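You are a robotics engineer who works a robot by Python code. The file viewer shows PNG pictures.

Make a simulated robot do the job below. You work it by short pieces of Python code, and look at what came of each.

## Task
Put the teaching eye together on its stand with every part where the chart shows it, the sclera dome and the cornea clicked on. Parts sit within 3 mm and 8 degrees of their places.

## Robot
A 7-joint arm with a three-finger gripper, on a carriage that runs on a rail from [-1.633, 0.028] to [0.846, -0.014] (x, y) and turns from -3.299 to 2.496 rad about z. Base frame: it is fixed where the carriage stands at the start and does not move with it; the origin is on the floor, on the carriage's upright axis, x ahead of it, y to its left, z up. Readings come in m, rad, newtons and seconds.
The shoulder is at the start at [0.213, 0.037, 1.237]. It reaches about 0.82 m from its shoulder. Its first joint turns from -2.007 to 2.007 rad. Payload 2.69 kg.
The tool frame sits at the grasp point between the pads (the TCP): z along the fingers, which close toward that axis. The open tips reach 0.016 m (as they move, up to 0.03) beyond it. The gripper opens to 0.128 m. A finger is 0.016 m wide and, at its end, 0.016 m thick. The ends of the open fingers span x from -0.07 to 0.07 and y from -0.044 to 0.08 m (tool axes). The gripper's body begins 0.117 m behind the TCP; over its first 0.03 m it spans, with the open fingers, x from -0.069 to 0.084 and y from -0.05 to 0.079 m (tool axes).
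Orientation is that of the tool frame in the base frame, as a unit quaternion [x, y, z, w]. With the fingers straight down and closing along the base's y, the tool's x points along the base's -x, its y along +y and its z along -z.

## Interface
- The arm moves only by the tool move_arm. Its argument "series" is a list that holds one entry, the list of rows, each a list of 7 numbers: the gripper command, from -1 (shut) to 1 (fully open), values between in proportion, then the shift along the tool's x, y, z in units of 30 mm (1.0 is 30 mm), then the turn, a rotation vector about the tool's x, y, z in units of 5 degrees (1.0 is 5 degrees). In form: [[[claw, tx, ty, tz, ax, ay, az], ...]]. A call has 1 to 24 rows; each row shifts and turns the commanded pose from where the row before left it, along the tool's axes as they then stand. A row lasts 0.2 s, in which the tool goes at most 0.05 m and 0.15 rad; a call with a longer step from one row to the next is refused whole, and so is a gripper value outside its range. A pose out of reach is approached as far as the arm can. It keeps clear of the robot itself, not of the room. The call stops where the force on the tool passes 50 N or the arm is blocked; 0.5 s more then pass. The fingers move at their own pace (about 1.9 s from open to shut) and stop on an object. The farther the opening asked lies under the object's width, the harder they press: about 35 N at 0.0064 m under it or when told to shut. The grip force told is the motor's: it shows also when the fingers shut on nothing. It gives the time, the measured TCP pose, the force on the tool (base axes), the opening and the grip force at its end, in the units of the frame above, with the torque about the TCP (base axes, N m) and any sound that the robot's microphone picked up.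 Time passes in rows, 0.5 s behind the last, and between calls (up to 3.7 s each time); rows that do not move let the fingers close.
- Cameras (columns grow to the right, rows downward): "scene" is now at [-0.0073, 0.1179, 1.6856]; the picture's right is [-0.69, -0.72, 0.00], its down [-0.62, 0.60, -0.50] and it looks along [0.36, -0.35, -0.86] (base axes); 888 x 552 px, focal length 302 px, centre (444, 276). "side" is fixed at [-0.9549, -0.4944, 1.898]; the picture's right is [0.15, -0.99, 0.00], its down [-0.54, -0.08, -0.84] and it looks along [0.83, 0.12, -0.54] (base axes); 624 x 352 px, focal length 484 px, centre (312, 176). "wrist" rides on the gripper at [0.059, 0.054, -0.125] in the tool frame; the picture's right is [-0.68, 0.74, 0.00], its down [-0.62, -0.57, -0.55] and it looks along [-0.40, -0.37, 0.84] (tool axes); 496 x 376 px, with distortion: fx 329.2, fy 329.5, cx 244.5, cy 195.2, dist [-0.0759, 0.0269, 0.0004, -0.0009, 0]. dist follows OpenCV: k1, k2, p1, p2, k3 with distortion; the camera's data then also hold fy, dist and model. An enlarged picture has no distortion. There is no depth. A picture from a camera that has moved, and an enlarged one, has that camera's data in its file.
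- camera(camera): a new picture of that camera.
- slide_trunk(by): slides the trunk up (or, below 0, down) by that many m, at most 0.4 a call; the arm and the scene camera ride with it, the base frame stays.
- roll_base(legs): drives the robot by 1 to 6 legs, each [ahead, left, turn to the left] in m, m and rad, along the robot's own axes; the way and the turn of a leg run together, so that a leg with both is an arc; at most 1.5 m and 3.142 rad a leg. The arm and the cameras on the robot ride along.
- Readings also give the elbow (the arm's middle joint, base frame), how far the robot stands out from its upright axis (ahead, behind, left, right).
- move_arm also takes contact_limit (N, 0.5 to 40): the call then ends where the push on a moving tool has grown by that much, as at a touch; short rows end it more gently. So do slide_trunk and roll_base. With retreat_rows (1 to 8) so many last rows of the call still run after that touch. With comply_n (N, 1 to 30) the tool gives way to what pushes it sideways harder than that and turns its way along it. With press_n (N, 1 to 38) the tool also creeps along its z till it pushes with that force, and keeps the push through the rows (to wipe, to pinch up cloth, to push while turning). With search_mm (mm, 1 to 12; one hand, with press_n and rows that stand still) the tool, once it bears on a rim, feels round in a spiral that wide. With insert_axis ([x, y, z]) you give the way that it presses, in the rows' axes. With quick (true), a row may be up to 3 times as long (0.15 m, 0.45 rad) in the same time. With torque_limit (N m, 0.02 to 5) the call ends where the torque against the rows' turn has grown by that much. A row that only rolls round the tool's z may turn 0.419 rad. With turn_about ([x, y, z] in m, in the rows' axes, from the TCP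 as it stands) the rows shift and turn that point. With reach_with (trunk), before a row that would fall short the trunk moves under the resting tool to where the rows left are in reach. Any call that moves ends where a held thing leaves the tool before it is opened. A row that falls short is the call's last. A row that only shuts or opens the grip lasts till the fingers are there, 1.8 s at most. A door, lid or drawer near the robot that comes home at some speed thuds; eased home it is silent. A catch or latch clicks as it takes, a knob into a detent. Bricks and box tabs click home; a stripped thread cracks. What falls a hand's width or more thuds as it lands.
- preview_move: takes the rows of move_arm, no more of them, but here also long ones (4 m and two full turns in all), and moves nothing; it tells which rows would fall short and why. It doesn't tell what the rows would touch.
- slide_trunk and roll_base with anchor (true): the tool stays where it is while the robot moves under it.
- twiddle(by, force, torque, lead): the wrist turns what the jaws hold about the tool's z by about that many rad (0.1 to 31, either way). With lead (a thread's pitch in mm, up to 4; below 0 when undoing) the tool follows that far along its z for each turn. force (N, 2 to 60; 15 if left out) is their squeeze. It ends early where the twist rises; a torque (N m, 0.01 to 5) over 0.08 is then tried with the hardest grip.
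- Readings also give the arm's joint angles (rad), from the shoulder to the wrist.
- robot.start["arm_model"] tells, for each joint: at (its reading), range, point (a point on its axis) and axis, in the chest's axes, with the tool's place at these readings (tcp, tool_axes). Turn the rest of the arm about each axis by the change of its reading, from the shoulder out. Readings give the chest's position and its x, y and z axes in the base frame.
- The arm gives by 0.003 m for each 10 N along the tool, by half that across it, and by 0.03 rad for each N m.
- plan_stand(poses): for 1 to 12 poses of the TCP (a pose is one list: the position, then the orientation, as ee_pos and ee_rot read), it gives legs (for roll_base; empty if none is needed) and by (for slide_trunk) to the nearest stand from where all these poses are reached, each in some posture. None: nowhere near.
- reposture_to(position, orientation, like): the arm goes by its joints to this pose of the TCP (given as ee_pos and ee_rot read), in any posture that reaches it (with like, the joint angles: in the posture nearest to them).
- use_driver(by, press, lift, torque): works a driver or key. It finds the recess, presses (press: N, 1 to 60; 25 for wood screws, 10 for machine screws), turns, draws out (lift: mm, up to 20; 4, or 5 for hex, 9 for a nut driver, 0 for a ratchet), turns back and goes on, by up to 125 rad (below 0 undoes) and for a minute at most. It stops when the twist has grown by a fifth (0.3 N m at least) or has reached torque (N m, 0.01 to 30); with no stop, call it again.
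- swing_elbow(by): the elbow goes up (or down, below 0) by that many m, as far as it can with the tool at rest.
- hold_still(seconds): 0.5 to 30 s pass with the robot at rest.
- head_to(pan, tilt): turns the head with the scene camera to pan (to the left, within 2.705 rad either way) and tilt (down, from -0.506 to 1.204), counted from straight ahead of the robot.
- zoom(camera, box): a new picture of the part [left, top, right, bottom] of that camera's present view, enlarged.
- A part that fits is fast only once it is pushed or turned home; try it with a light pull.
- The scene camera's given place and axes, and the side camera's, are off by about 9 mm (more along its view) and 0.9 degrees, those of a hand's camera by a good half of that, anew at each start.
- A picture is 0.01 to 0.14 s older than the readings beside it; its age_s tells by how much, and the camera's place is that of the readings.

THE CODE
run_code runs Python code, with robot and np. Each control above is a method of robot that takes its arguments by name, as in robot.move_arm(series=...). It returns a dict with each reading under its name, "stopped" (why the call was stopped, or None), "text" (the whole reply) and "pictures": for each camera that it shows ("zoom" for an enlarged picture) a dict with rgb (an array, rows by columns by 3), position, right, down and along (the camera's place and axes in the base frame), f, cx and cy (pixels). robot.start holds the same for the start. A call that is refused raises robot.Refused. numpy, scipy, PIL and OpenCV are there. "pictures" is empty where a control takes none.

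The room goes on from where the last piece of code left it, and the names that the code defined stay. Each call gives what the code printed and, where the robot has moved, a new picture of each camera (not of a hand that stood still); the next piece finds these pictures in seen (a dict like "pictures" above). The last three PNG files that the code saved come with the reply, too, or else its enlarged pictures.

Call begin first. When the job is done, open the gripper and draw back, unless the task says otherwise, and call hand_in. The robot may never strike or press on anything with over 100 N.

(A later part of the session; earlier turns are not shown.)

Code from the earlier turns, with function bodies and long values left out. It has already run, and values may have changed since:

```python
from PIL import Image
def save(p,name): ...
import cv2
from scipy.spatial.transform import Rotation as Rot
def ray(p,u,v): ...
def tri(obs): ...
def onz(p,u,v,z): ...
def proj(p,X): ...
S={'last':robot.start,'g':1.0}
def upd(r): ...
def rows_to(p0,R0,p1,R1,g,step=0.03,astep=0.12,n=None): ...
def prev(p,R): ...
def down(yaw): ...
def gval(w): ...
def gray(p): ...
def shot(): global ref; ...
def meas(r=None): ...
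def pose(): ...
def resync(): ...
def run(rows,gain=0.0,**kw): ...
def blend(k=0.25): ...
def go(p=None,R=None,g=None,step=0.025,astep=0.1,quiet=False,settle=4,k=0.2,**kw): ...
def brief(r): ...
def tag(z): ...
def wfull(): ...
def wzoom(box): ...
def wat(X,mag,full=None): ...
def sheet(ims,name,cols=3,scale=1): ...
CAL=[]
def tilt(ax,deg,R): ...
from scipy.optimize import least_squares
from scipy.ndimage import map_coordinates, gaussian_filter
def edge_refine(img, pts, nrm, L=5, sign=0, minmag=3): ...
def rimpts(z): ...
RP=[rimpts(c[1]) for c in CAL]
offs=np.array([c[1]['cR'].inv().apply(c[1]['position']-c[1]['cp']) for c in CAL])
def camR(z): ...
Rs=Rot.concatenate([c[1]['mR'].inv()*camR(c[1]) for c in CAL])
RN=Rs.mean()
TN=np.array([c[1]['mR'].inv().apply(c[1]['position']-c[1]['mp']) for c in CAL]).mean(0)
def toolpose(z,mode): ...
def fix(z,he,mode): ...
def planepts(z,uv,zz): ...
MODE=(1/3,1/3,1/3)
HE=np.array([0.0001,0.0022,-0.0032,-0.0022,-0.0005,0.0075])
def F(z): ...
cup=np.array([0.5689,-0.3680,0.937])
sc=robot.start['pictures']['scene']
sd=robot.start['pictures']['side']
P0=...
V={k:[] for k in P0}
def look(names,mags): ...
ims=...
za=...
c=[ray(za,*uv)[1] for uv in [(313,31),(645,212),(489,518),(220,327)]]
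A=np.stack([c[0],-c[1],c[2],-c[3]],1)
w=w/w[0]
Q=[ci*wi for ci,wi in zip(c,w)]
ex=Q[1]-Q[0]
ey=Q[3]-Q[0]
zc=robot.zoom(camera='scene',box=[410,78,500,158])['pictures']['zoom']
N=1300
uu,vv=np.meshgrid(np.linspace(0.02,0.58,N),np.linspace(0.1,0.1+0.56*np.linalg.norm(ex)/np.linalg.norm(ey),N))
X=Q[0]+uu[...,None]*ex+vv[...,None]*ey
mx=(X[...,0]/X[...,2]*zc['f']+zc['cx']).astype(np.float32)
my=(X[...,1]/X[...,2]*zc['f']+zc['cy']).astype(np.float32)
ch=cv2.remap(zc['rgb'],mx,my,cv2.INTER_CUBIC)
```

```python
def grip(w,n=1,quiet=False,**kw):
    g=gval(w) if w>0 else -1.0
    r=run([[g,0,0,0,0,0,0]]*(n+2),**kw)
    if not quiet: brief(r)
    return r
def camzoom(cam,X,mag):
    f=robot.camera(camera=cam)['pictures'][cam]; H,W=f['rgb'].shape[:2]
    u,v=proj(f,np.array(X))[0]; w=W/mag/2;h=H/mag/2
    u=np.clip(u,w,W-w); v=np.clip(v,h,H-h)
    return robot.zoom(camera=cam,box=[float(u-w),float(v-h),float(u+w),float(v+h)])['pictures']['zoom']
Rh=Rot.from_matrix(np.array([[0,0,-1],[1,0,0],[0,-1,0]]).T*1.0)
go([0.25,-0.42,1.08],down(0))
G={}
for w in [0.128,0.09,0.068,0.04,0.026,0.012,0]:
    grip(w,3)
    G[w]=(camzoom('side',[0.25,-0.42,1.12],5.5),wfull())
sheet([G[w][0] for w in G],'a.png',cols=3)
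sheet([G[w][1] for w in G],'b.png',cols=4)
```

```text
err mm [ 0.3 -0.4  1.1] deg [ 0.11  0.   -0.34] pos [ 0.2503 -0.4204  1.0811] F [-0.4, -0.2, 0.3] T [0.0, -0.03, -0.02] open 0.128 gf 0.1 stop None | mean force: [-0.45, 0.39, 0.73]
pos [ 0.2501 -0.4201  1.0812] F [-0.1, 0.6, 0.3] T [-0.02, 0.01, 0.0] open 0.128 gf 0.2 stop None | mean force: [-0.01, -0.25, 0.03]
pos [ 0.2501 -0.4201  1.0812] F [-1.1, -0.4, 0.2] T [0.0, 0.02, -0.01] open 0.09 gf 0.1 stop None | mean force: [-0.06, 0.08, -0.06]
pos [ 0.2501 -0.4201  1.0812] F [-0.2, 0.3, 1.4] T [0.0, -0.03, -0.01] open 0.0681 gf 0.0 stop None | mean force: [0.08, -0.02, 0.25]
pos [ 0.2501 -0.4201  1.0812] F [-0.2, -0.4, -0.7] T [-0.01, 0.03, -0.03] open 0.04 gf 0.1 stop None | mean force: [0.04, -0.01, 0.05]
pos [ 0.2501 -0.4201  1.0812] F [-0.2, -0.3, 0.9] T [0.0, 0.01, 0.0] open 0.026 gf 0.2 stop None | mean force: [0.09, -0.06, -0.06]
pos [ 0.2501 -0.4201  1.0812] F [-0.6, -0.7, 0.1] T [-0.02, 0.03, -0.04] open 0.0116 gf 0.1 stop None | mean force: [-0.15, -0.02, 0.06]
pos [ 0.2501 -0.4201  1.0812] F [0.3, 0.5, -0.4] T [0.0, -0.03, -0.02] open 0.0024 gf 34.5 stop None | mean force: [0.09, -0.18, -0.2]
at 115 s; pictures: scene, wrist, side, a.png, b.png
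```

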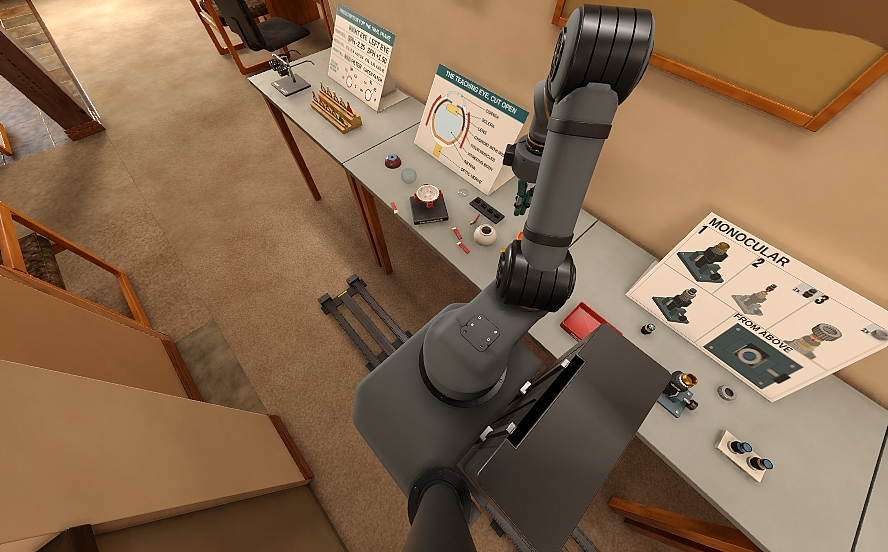

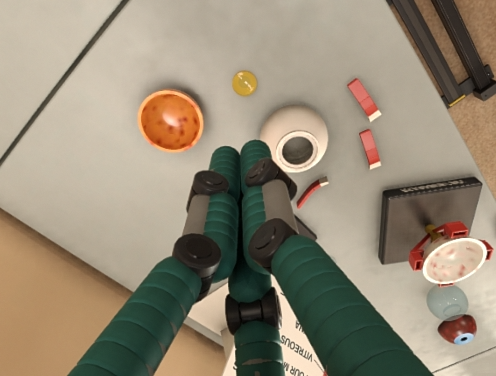

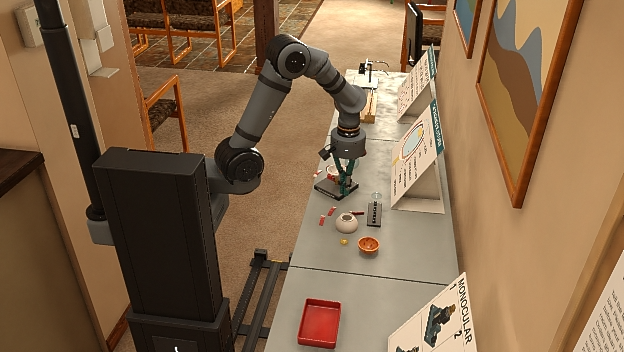

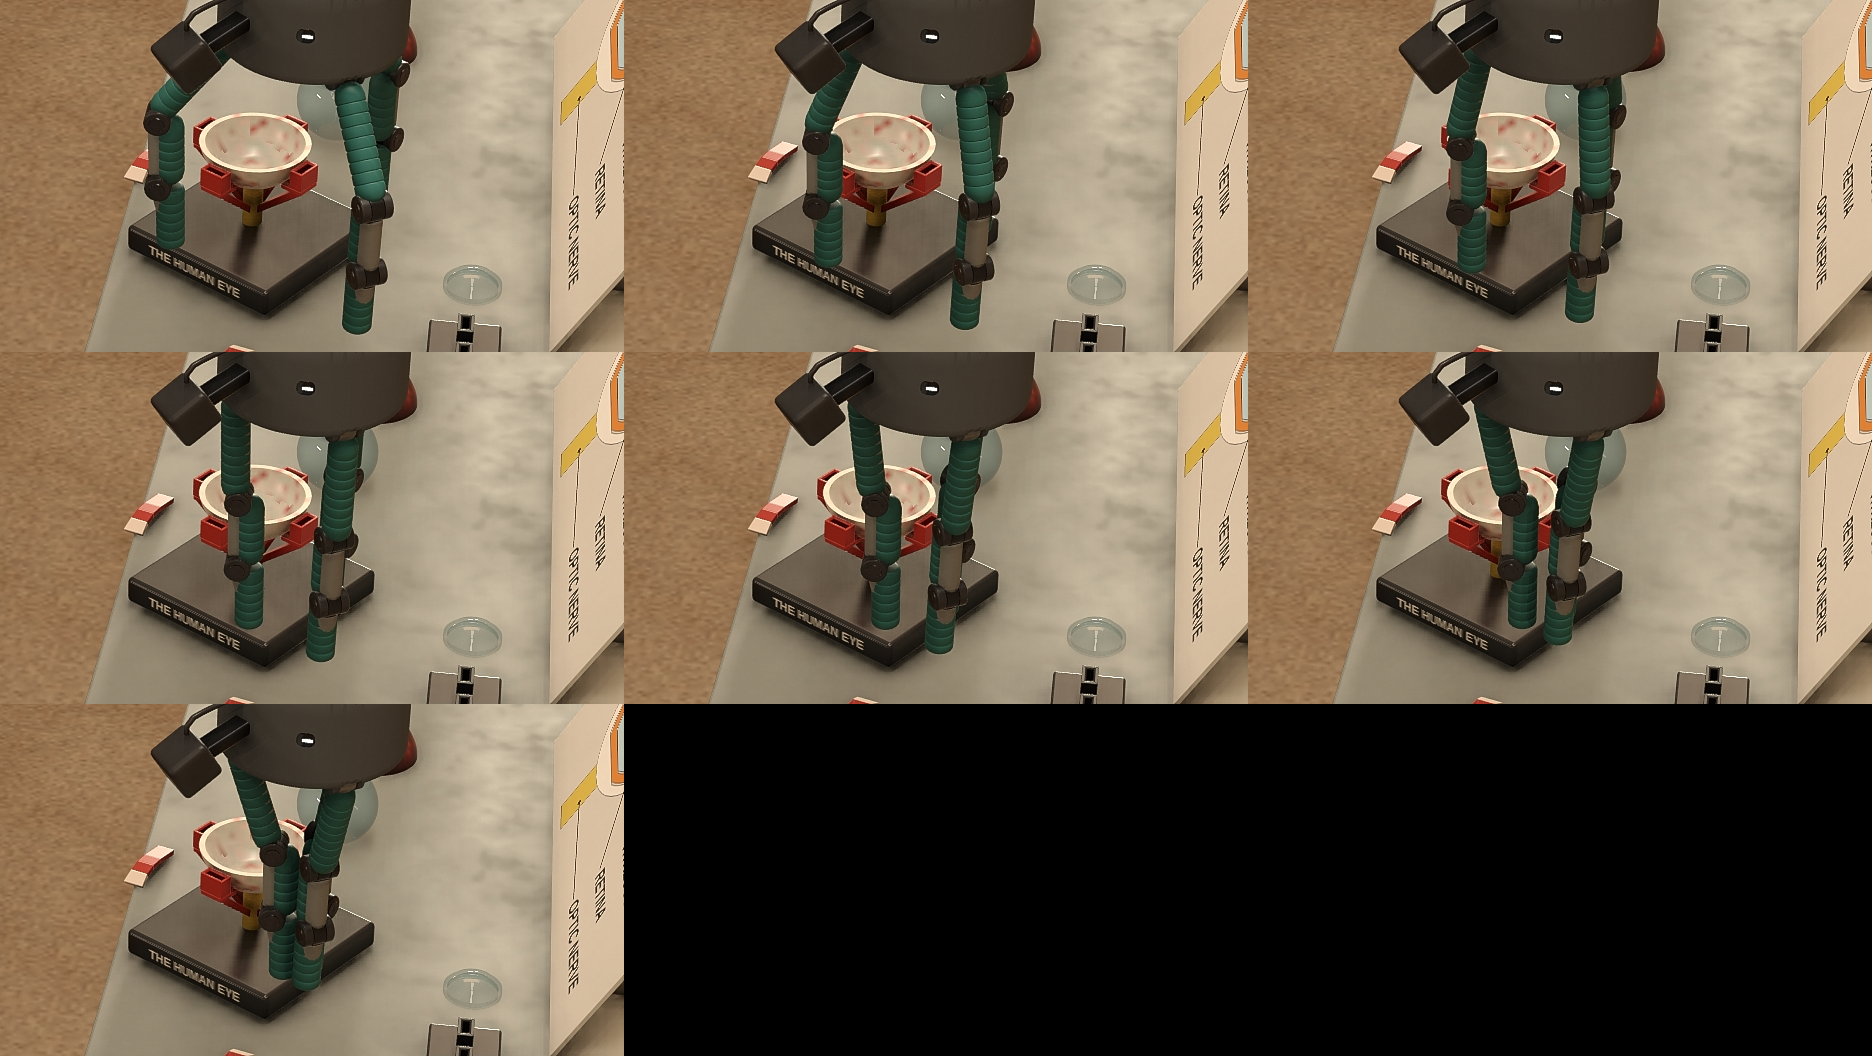

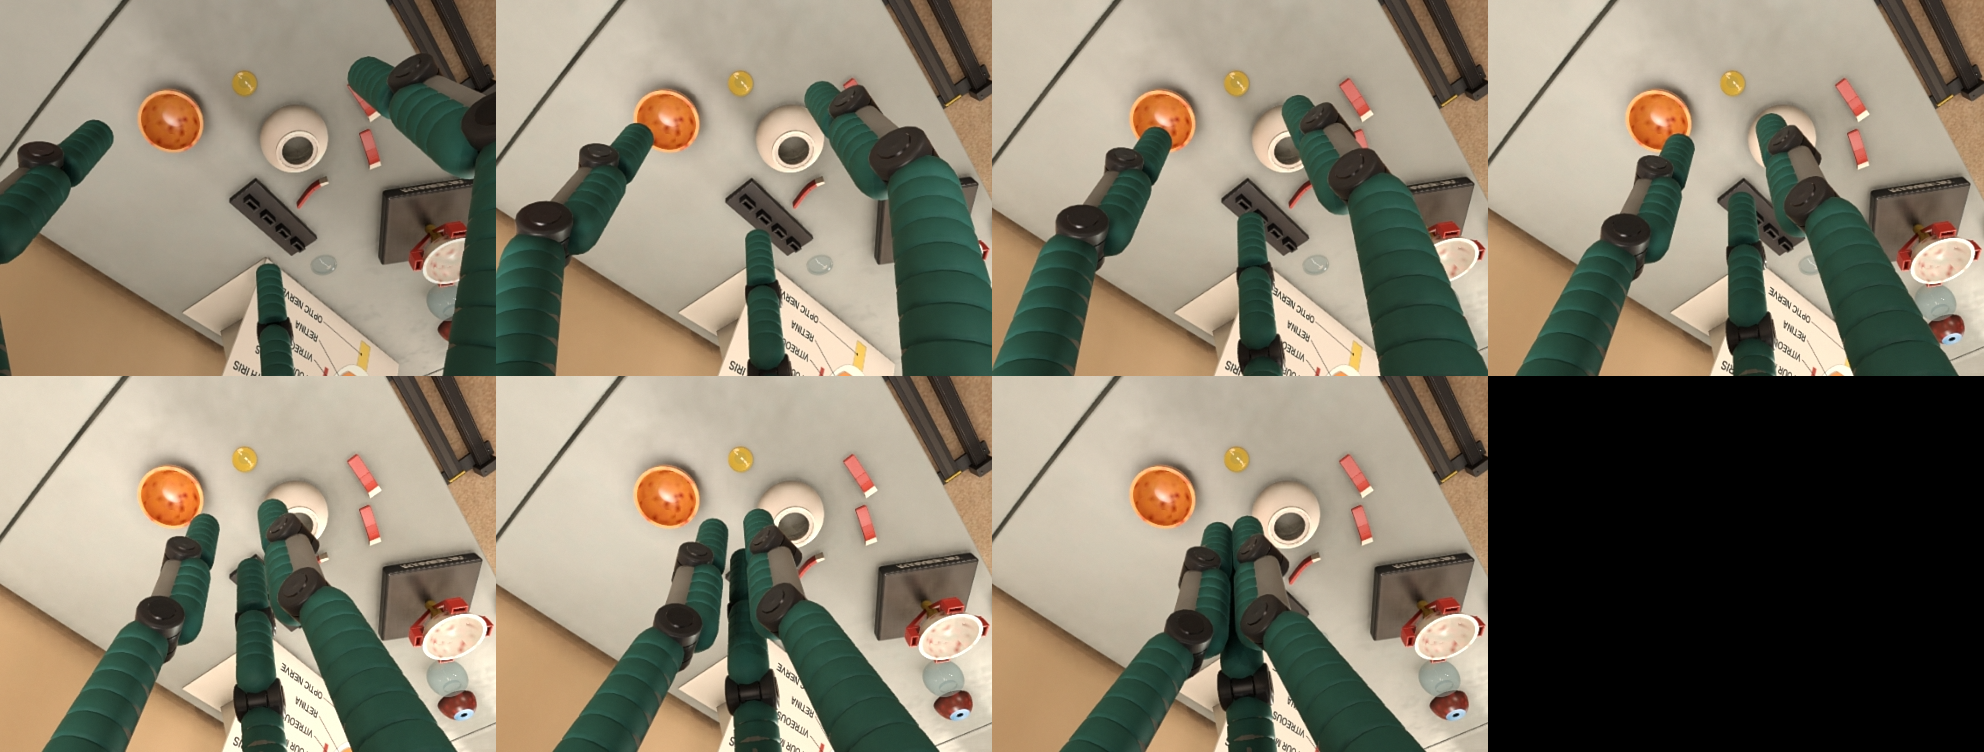

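```python
def touch(d,dist,lim=3,step=0.002,quiet=False,**kw):
    p,R=pose(); d=np.array(d,float); d/=np.linalg.norm(d)
    n=int(np.ceil(dist/step)); row=[S['g']]+list(map(float,R.inv().apply(d*dist/n)/0.03))+[0,0,0]
    rows=[row]*n
    for i in range(0,n,24):
        r=run(rows[i:i+24],contact_limit=lim,**kw)
        if r['stopped']:break
    if not quiet: brief(r)
    return r
grip(0.076,3)
go([0.17,-0.38,0.93],down(0))
for w in [0.09,0.076,0.06,0.04,0.026,0.012]:
    grip(w,2,quiet=True)
    go([0.17,-0.38,0.895],down(0),quiet=True)
    print(w); r=touch([0,0,-1],0.03,3,0.0015)
    r=upd(robot.hold_still(seconds=0.6)); brief(r)
    go([0.17,-0.38,0.895],down(0),quiet=True,k=0.5)
```

```text
pos [ 0.2501 -0.4201  1.0812] F [0.8, 0.7, -0.1] T [0.01, 0.0, -0.03] open 0.0756 gf 0.1 stop None | mean force: [-0.07, 0.04, 0.09]
err mm [ 0.2 -0.6 -0.9] deg [0.   0.   0.11] pos [ 0.1702 -0.3806  0.9291] F [-0.4, 0.1, -0.6] T [-0.01, -0.01, 0.01] open 0.0756 gf 0.0 stop None | mean force: [0.0, -0.02, -0.6]
0.09
pos [ 0.1719 -0.3802  0.8769] F [-0.4, -0.2, 1.8] T [-0.02, -0.01, 0.0] open 0.0896 gf 0.0 stop stopped in row 14: the force on the tool changed by as much as was asked; the commanded pose now lies on the row's line, as far along as the tool got | stopped in row 14: the force on the tool changed by as much as was asked; the commanded pose now lies on the row's line, as far along as the tool got
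pos [ 0.1718 -0.3802  0.8769] F [0.2, -0.7, -0.1] T [-0.02, -0.02, 0.01] open 0.0896 gf 0.0 stop None | mean force: [0.4, 0.04, 0.43]
0.076
pos [ 0.169  -0.3794  0.8791] F [0.2, 0.7, -0.7] T [0.01, -0.05, 0.0] open 0.0757 gf 0.0 stop stopped in row 14: the force on the tool changed by as much as was asked; the commanded pose now lies on the row's line, as far along as the tool got | stopped in row 14: the force on the tool changed by as much as was asked; the commanded pose now lies on the row's line, as far along as the tool got
pos [ 0.1689 -0.3794  0.8791] F [0.3, 0.6, 1.0] T [-0.03, 0.02, -0.02] open 0.0757 gf 0.0 stop None | mean force: [0.36, 0.23, 0.4]
0.06
pos [ 0.1704 -0.3802  0.8795] F [0.0, 0.3, 0.3] T [-0.01, 0.01, 0.0] open 0.0594 gf 0.1 stop stopped in row 12: the force on the tool changed by as much as was asked; the commanded pose now lies on the row's line, as far along as the tool got | stopped in row 12: the force on the tool changed by as much as was asked; the commanded pose now lies on the row's line, as far along as the tool got
pos [ 0.1703 -0.3802  0.8794] F [-0.1, -0.5, 0.0] T [-0.03, 0.0, -0.03] open 0.0594 gf 0.0 stop None | mean force: [0.2, -0.36, 0.47]
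0.04
pos [ 0.1707 -0.3801  0.8788] F [-0.1, -0.5, 0.2] T [-0.03, -0.01, 0.01] open 0.0396 gf 0.0 stop stopped in row 13: the force on the tool changed by as much as was asked; the commanded pose now lies on the row's line, as far along as the tool got | stopped in row 13: the force on the tool changed by as much as was asked; the commanded pose now lies on the row's line, as far along as the tool got
pos [ 0.17   -0.3802  0.8811] F [0.1, -0.2, 0.5] T [0.0, -0.01, -0.01] open 0.0396 gf 0.0 stop None | mean force: [0.11, 0.22, -0.2]
0.026
pos [ 0.1705 -0.3798  0.8782] F [0.1, 0.0, 0.8] T [0.0, 0.02, 0.0] open 0.0256 gf 0.1 stop stopped in row 12: the force on the tool changed by as much as was asked; the commanded pose now lies on the row's line, as far along as the tool got | stopped in row 12: the force on the tool changed by as much as was asked; the commanded pose now lies on the row's line, as far along as the tool got
pos [ 0.1704 -0.3799  0.8782] F [-1.7, 1.2, 0.0] T [0.0, -0.02, 0.02] open 0.0256 gf 0.0 stop None | mean force: [0.08, -0.22, -0.36]
0.012
pos [ 0.1688 -0.3798  0.8789] F [-0.1, -0.3, 0.5] T [-0.04, 0.01, 0.0] open 0.0116 gf 0.1 stop stopped in row 14: the force on the tool changed by as much as was asked; the commanded pose now lies on the row's line, as far along as the tool got | stopped in row 14: the force on the tool changed by as much as was asked; the commanded pose now lies on the row's line, as far along as the tool got
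pos [ 0.1688 -0.3798  0.8789] F [0.2, 0.4, 1.2] T [0.05, -0.02, 0.04] open 0.0116 gf 0.1 stop None | mean force: [-0.12, 0.02, 0.2]
at 163 s; pictures: scene, wrist, side
```

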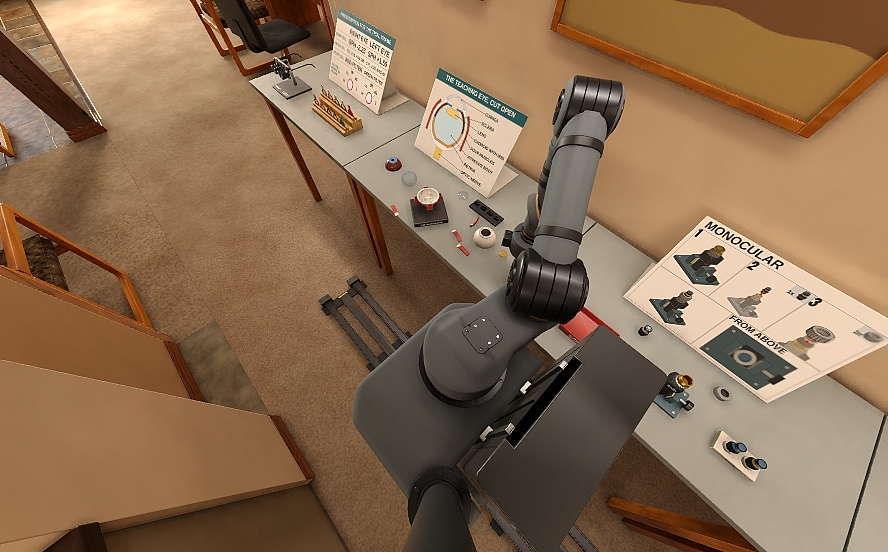

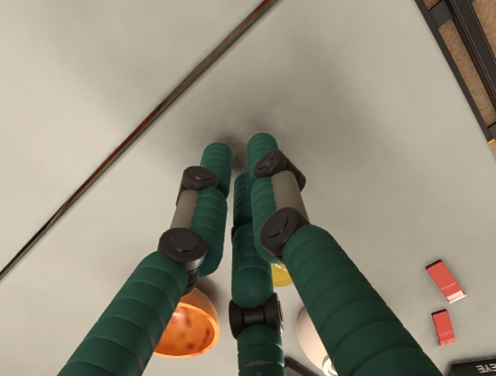

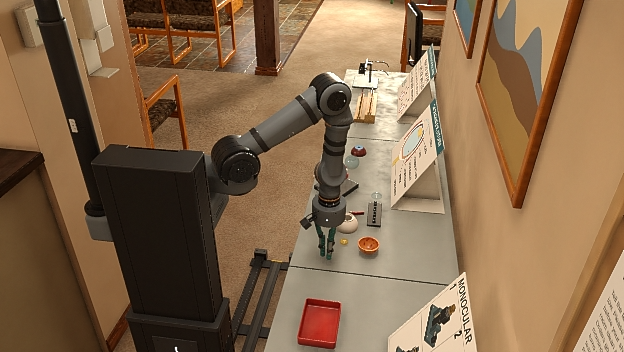

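```python
ZT=0.850
def tip(w): L=0.067; return 0.030-(L-np.sqrt(L*L-(w/2-0.023)**2))
def touch(d,dist,lim=3,step=0.002,quiet=False,**kw):
    p,R=pose(); d=np.array(d,float); d/=np.linalg.norm(d)
    n=int(np.ceil(dist/step)); row=[S['g']]+list(map(float,R.inv().apply(d*dist/n)/0.03))+[0,0,0]
    rows=[row]*n
    for i in range(0,n,24):
        r=run(rows[i:i+24],contact_limit=lim,**kw)
        if r['stopped']:
            S['cp']=p+d*((meas()[0]-p)@d); S['cR']=R
            break
    if not quiet: brief(r)
    return r
def brief(r):
    s=f"pos {np.array(r['ee_pos'])} F {r['ft_force']} T {r['wrist_torque']} open {r['opening']} gf {r['gripper_force']}"
    for l in r['text'].split('\n'):
        if not any(l.startswith(k) for k in ['time_s','ee_pos','ee_rot','ft_force','wrist_torque','opening','gripper_force','joint angles','joints allow','elbow','trunk travel','robot x','stands out','chest','head pan']): s+=' | '+l
    print(s)
def circ(c,r,n=90,R=None):
    t=np.linspace(0,2*np.pi,n,endpoint=False); P=np.stack([r*np.cos(t),r*np.sin(t),0*t],1)
    if R is not None:P=R.apply(P)
    return P+c
def circ_edges(z,c,r,L):
    P=proj(z,circ(c,r)); T=np.roll(P,-1,0)-np.roll(P,1,0); N=np.stack([T[:,1],-T[:,0]],1); N/=np.linalg.norm(N,axis=1)[:,None]
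    o,ok=edge_refine(z['rgb'],P,N,L,0,2.0); return o[ok]
def fitc(views,c,r,free='xyzr',Ls=(8,5,3),show=None,raw=False):
    vs=[v if raw else F(v) for v in views]; x=np.r_[c,r].astype(float); idx=['xyzr'.index(k) for k in free]
    for L in Ls:
        E=[circ_edges(v,x[:3],x[3],L) for v in vs]
        def res(y):
            q=x.copy();q[idx]=y
            return np.concatenate([(np.linalg.norm(planepts(v,e,q[2])[:,:2]-q[:2],axis=1)-q[3])*1000 for v,e in zip(vs,E)])
        s=least_squares(res,x[idx],loss='cauchy',f_scale=0.4,x_scale=0.001); x[idx]=s.x
    print('fit',x,'med',np.median(np.abs(s.fun)).round(2))
    return x
def draw(z,curves,col=(0,0,255),raw=False,closed=True):
    v=z if raw else F(z); im=z['rgb'].copy()
    for P in curves:
        q=proj(v,P)
        cv2.polylines(im,[np.round(q*16).astype(np.int32)],closed,col,1,cv2.LINE_AA,4)
    return im
def seed(views,uvs): return tri([(F(v),*uv) for v,uv in zip(views,uvs) if uv is not None])
print(seed(V['ret'],[(225,190),(240,197),(229,169)]))
print(seed(V['lens'],[(214,215),(254,203),(204,167)]))
print(seed(V['scl'],[(221,175),(256,203),(224,187)]))
xr=fitc(V['ret'],seed(V['ret'],[(225,190),(240,197),(229,169)])[0],0.0308)
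xl=fitc(V['lens'],seed(V['lens'],[(214,215),(254,203),(204,167)])[0],0.013)
xs=fitc(V['scl'],seed(V['scl'],[(224,175),(255,202),(226,183)])[0],0.0173)
ims=[draw(v,[circ(xr[:3],xr[3]),circ(xr[:3],0.0339)]) for v in V['ret']]+[draw(v,[circ(xl[:3],xl[3])]) for v in V['lens']]+[draw(v,[circ(xs[:3],xs[3]),circ(np.r_[xs[:2],ZT],0.0379),circ(np.r_[xs[:2],ZT+0.042],0.0235)]) for v in V['scl']]
sheet(ims,'a.png')
```

```text
(array([ 0.2299, -0.507 ,  0.8736]), [0.0006, 0.0009, 0.0004])
(array([ 0.2602, -0.4253,  0.8554]), [0.0003, 0.0009, 0.0006])
(array([ 0.3451, -0.4271,  0.888 ]), [0.0011, 0.0007, 0.001])
fit [ 0.2311 -0.5055  0.8806  0.0309] med 0.23
fit [ 0.2596 -0.4257  0.8567  0.013 ] med 0.14
fit [ 0.3447 -0.4272  0.888   0.0168] med 0.11
at 163 s; pictures: a.png
```

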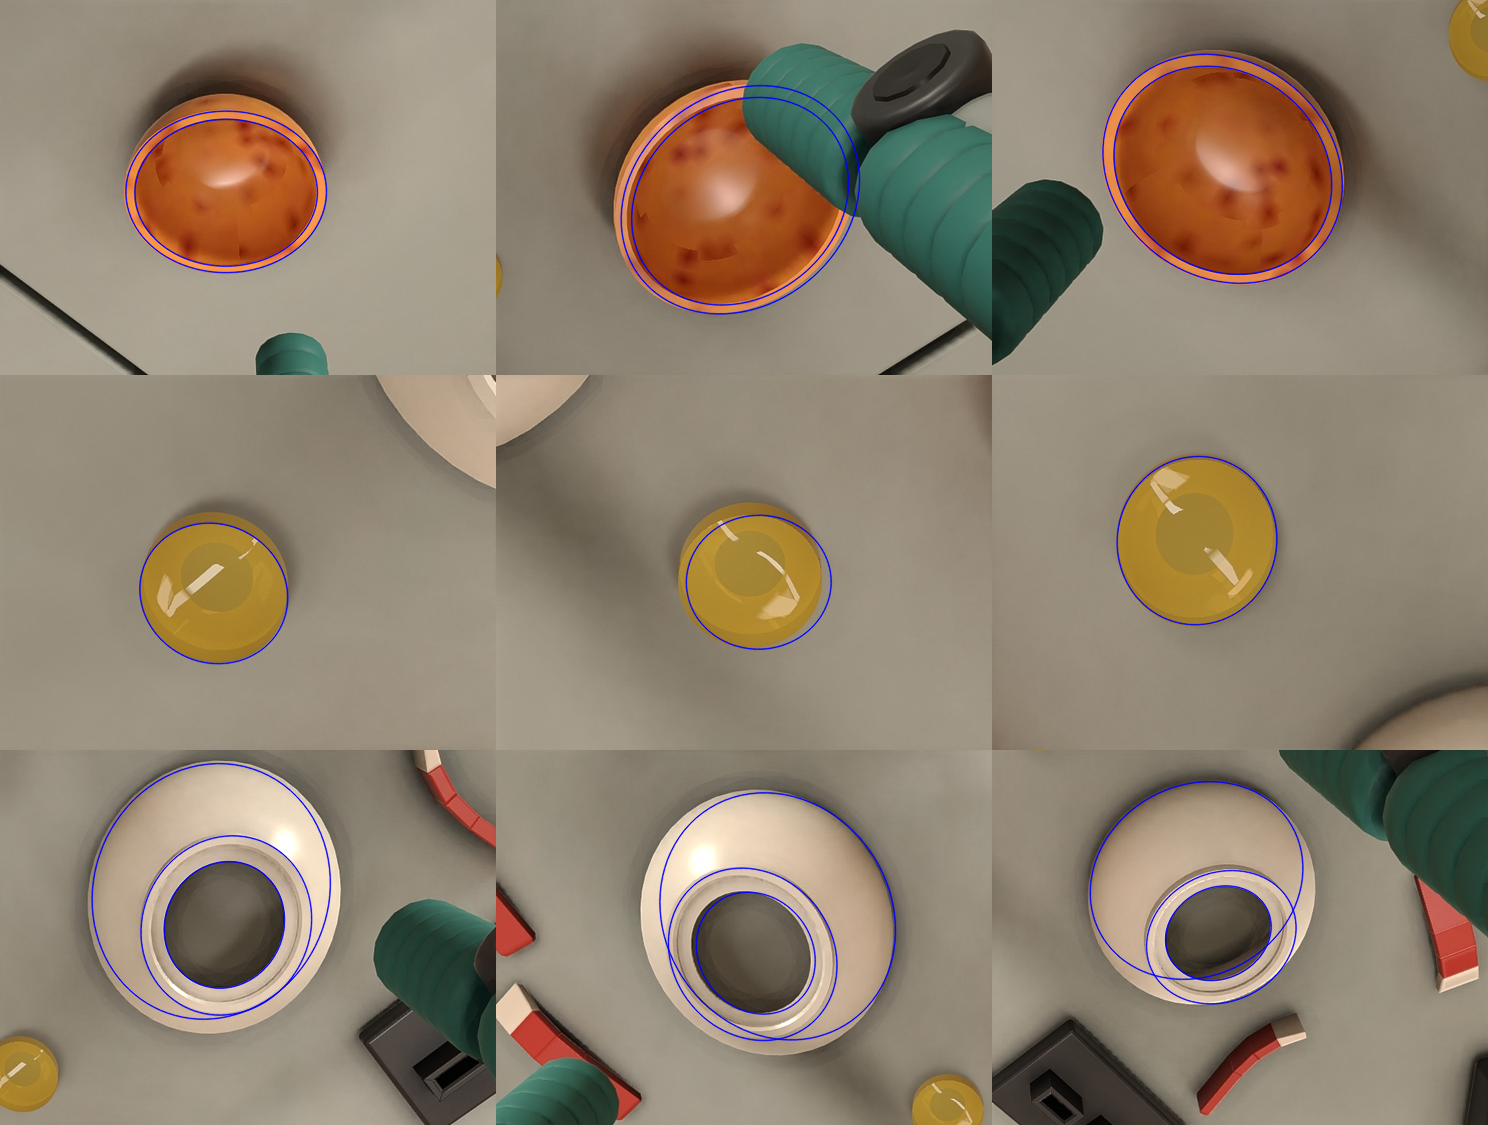

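```python
go([0.17,-0.38,0.96],down(0),quiet=True)
grip(0.088,3)
c=np.array([0.2310,-0.5058])
go([*c,0.95],down(0))
z1=wat([*c,0.881],2.2); x1=fitc([z1],[*c,0.8806],0.0309,'xy')
go([*c,0.9035],down(0),step=0.01)
z2=wat([*c,0.881],1.8); x2=fitc([z2],[*c,0.8806],0.0309,'xy')
sheet([draw(z1,[circ(x1[:3],x1[3])]),draw(z2,[circ(x2[:3],x2[3])])],'a.png',cols=2,scale=1.5)
```

```text
pos [ 0.1694 -0.3801  0.9584] F [0.1, -1.0, -0.4] T [0.01, -0.03, -0.01] open 0.0882 gf 0.1 | mean force: [-0.01, -0.04, 0.15]
err mm [-1.3  3.3 -0.3] deg [0.11 0.11 0.  ] pos [ 0.2297 -0.5025  0.9497] F [0.2, -0.5, -0.2] T [0.03, 0.01, -0.04] open 0.0882 gf 0.2 | mean force: [-0.18, -0.18, -0.36]
fit [ 0.2325 -0.506   0.8806  0.0309] med 0.07
err mm [-0.4 -0.3  0.9] deg [0.   0.11 0.  ] pos [ 0.2306 -0.5061  0.9044] F [-0.4, -0.6, 0.4] T [-0.01, -0.04, -0.01] open 0.0882 gf 0.1 | mean force: [0.11, 0.01, -0.29]
fit [ 0.2322 -0.5049  0.8806  0.0309] med 0.15
at 170 s; pictures: scene, wrist, side, a.png
```

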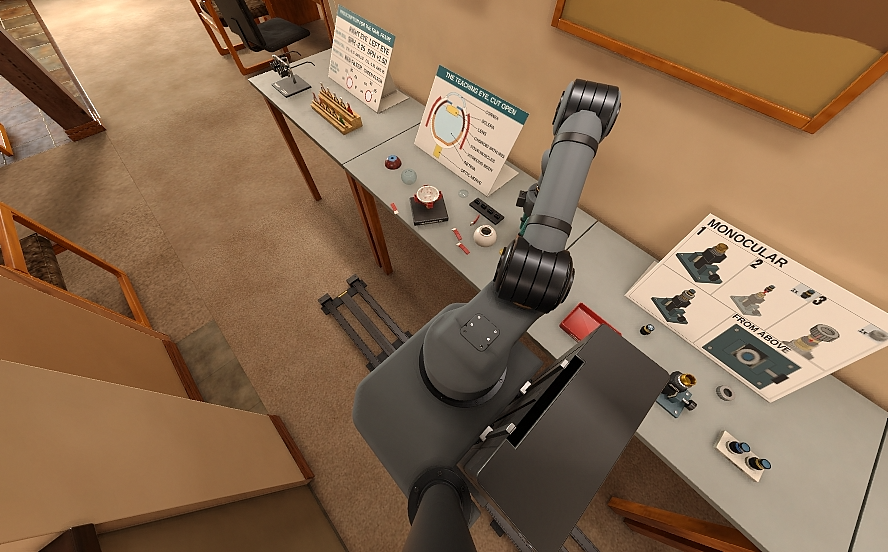

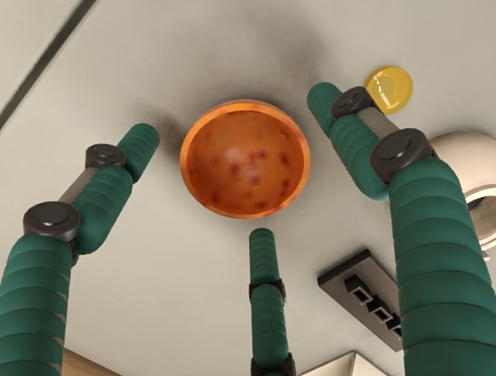

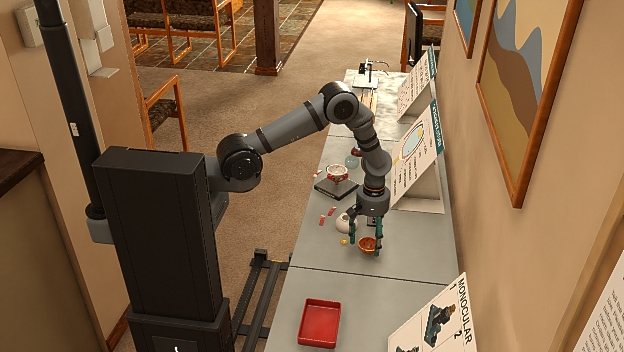

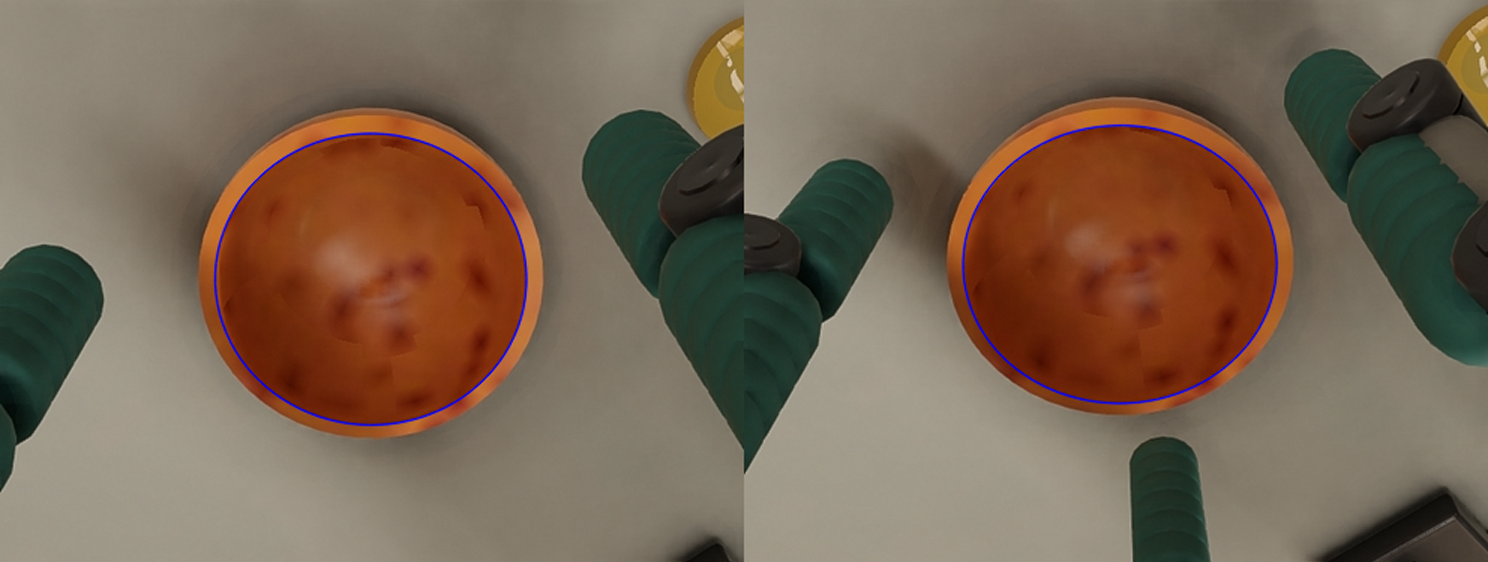

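```python
go([0.2318,-0.5055,0.9028],down(0),step=0.01)
grip(0.073,2)
grip(0.0645,3)
z1=wat([*c,0.881],1.8)
go([0.2318,-0.5055,0.93],down(0),step=0.006)
z2=wat([*c,0.908],1.8)
def intool(z):
    # the picture's camera expressed in the tool frame
    M=(RN*Rot.from_rotvec(HE[3:6])).as_matrix(); o=dict(z); o['position']=TN+HE[:3]; o['right'],o['down'],o['along']=M.T; return o
x=fitc([intool(z2)],[0,0,0.022],0.0309,'xyz',raw=True)
sheet([z1,draw(intool(z2),[circ(x[:3],x[3])],raw=True)],'a.png',cols=2,scale=1.5)
```

```text
err mm [-0.6 -0.3  0.1] deg [0.   0.11 0.  ] pos [ 0.2312 -0.5058  0.9029] F [-0.5, -0.4, -0.2] T [0.01, -0.03, 0.02] open 0.0882 gf 0.0 | mean force: [-0.17, -0.01, 0.05]
pos [ 0.2321 -0.5062  0.9024] F [0.0, -0.3, 0.2] T [-0.02, 0.02, -0.03] open 0.0731 gf 0.2 | mean force: [0.34, -0.04, -0.11]
pos [ 0.2321 -0.5062  0.9025] F [-0.6, 0.4, 0.6] T [-0.02, 0.02, -0.01] open 0.0669 gf 9.7 | mean force: [0.06, 0.03, -0.11]
err mm [ 1.4  0.6 -0.3] deg [0.   0.11 0.  ] pos [ 0.2332 -0.5049  0.9297] F [-0.6, 0.8, 0.5] T [0.02, 0.0, 0.0] open 0.0669 gf 10.4 | mean force: [0.29, -0.26, 0.05]
fit [-0.      0.0003  0.0224  0.0309] med 0.06
at 176 s; pictures: scene, wrist, side, a.png
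```

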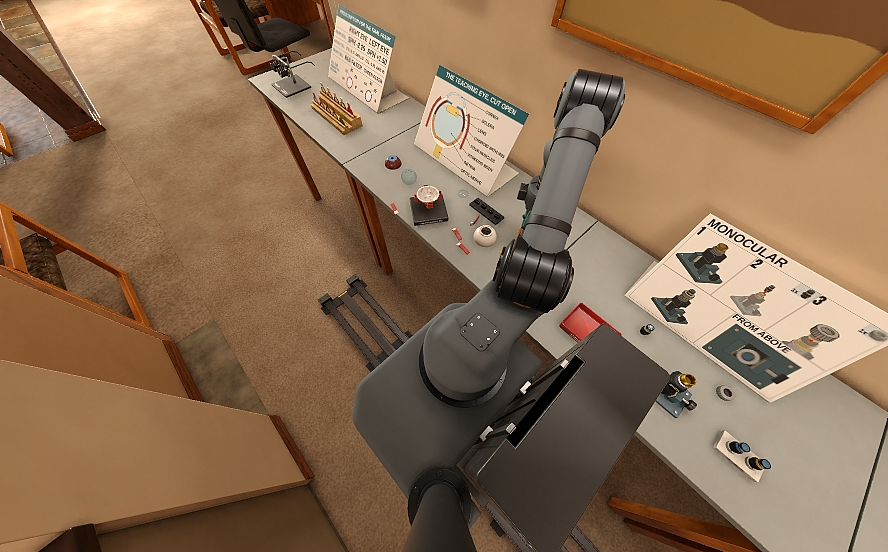

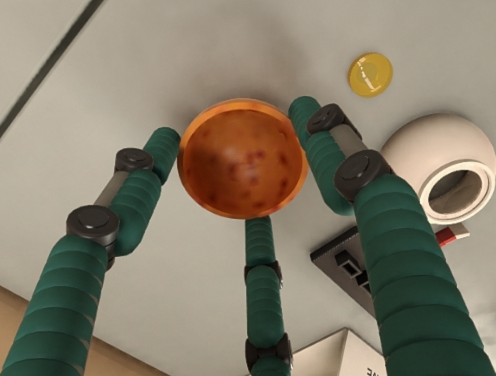

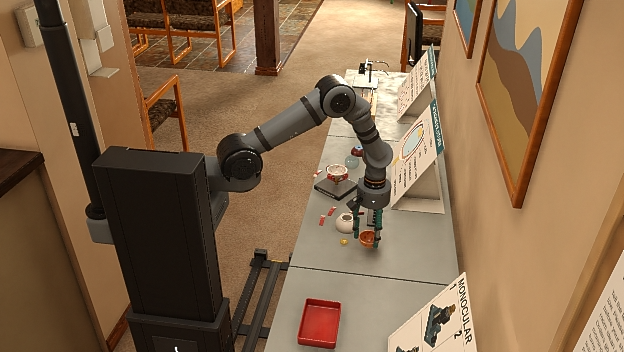

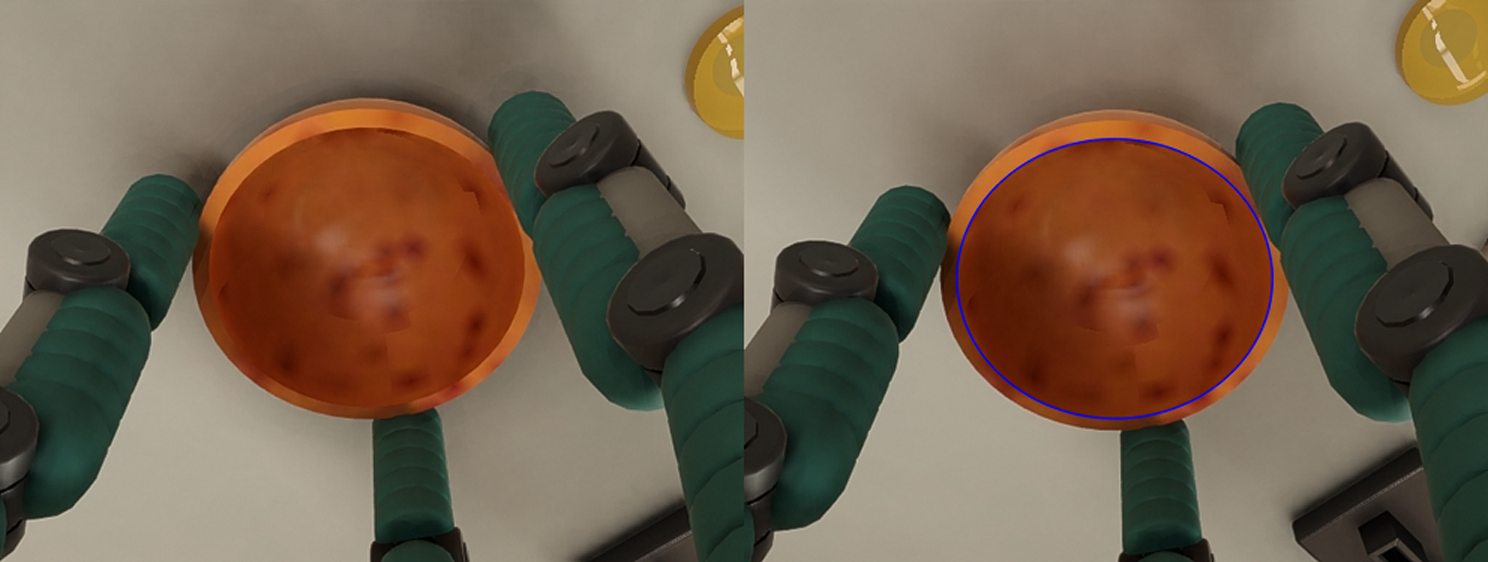

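```python
go([0.2318,-0.5055,1.03],down(0),step=0.02,quiet=True)
go([*cup[:2],1.03],down(0),step=0.02)
z0=wat(cup,1.8); x=fitc([intool(z0)],[0,0,0.022],0.0309,'xyz',raw=True)
go([*cup[:2],0.995],down(0),step=0.008)
z1=wat(cup,1.8); xc=fitc([z1],cup,0.0379,'xy'); xt=fitc([z1],[*cup[:2],0.995-0.0224],0.0309,'xy')
sheet([draw(z0,[circ(cup,0.0379)]),draw(z1,[circ(xc[:3],0.0379),circ(xt[:3],xt[3])])],'a.png',cols=2,scale=1.5)
```

```text
err mm [ 1.  -1.2  0.7] deg [0.   0.11 0.  ] pos [ 0.5699 -0.3692  1.0307] F [-0.7, 0.8, 0.1] T [-0.01, -0.04, 0.01] open 0.0669 gf 10.1 | mean force: [0.24, 0.1, 0.13]
fit [-0.0001  0.0002  0.0224  0.0309] med 0.01
err mm [-0.2 -2.  -0.7] deg [ 0.    0.11 -0.11] pos [ 0.5687 -0.37    0.9943] F [1.0, 0.2, 0.3] T [-0.01, 0.01, -0.03] open 0.0669 gf 9.9 | mean force: [0.08, -0.28, -0.1]
fit [ 0.5687 -0.3665  0.937   0.0379] med 0.02
fit [ 0.568  -0.3689  0.9726  0.0309] med 0.2
at 185 s; pictures: scene, wrist, side, a.png
```

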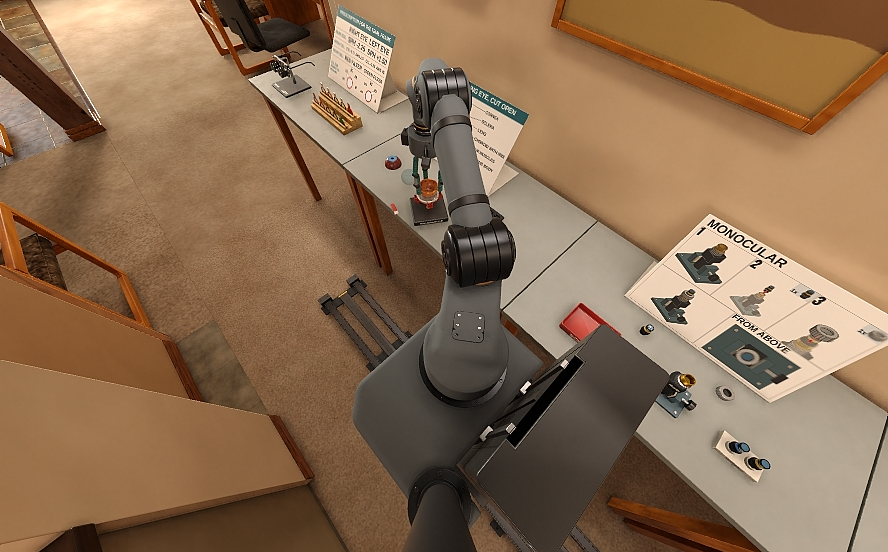

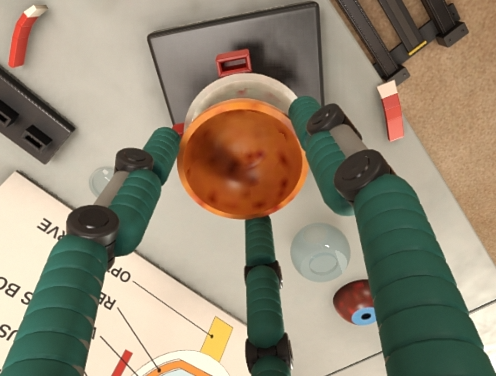

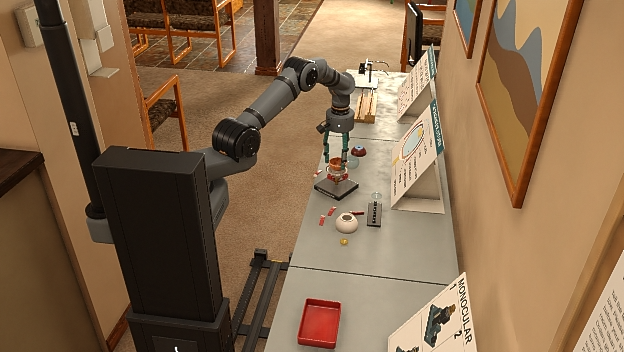

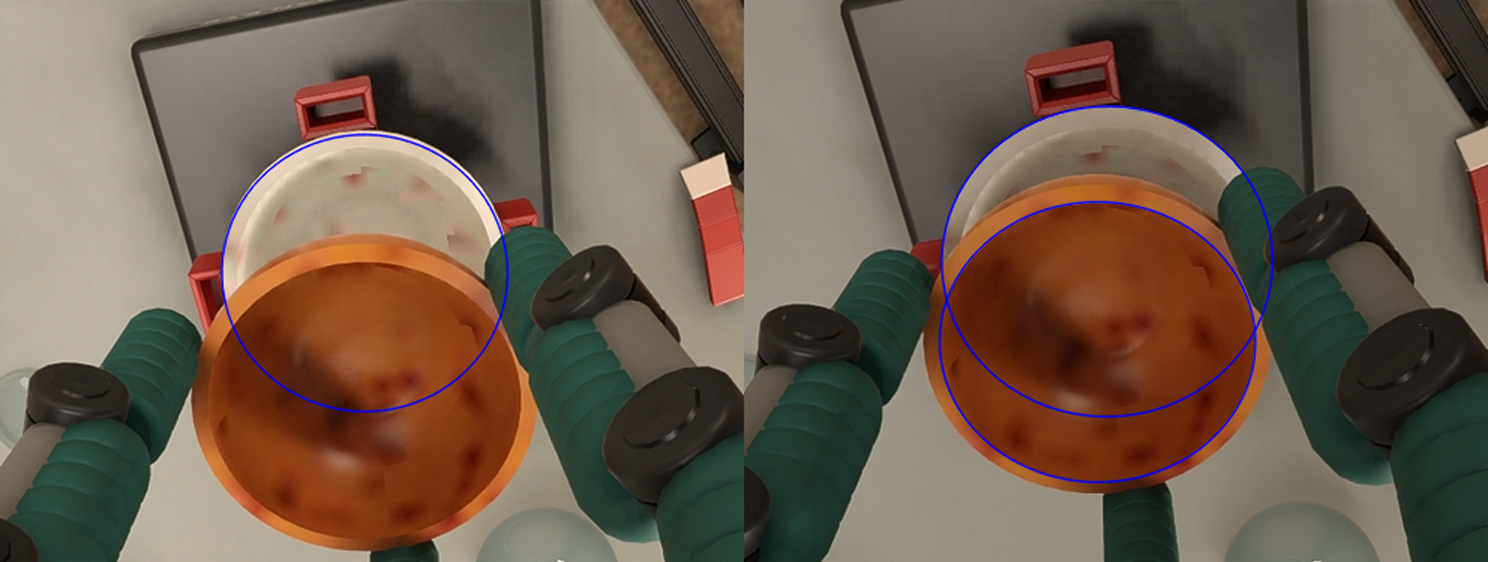

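```python
p,R=pose()
go([p[0]+0.0004,p[1]+0.0015,0.976],down(0),step=0.005)
z1=wat(cup,1.8); xc=fitc([z1],cup,0.0379,'xy'); print('tool',toolpose(z1,MODE)[0],'cup-tool',xc[:2]-toolpose(z1,MODE)[0][:2])
r=touch([0,0,-1],0.012,3,0.001)
r=upd(robot.hold_still(seconds=0.6)); brief(r)
z2=wat(cup,1.8)
sheet([draw(z1,[circ(xc[:3],0.0379)]),z2],'a.png',cols=2,scale=1.5)
```

```text
err mm [-1.  -0.4 -0.8] deg [0.   0.11 0.  ] pos [ 0.5683 -0.3673  0.9752] F [-0.7, 0.0, -1.2] T [0.0, -0.02, -0.04] open 0.0669 gf 9.1 | mean force: [-0.04, -0.21, -0.2]
fit [ 0.5685 -0.3672  0.937   0.0379] med 0.08
tool [ 0.5692 -0.3668  0.9755] cup-tool [-0.0007 -0.0004]
pos [ 0.569  -0.3671  0.9671] F [0.3, 0.2, 0.4] T [-0.01, -0.03, -0.01] open 0.0669 gf 9.5 | stopped in row 11: the force on the tool changed by as much as was asked; the commanded pose now lies on the row's line, as far along as the tool got
pos [ 0.5691 -0.3671  0.9671] F [-0.7, 0.2, -0.7] T [-0.02, -0.03, 0.01] open 0.0669 gf 10.0 | mean force: [-0.15, 0.41, -0.23]
at 190 s; pictures: scene, wrist, side, a.png
```

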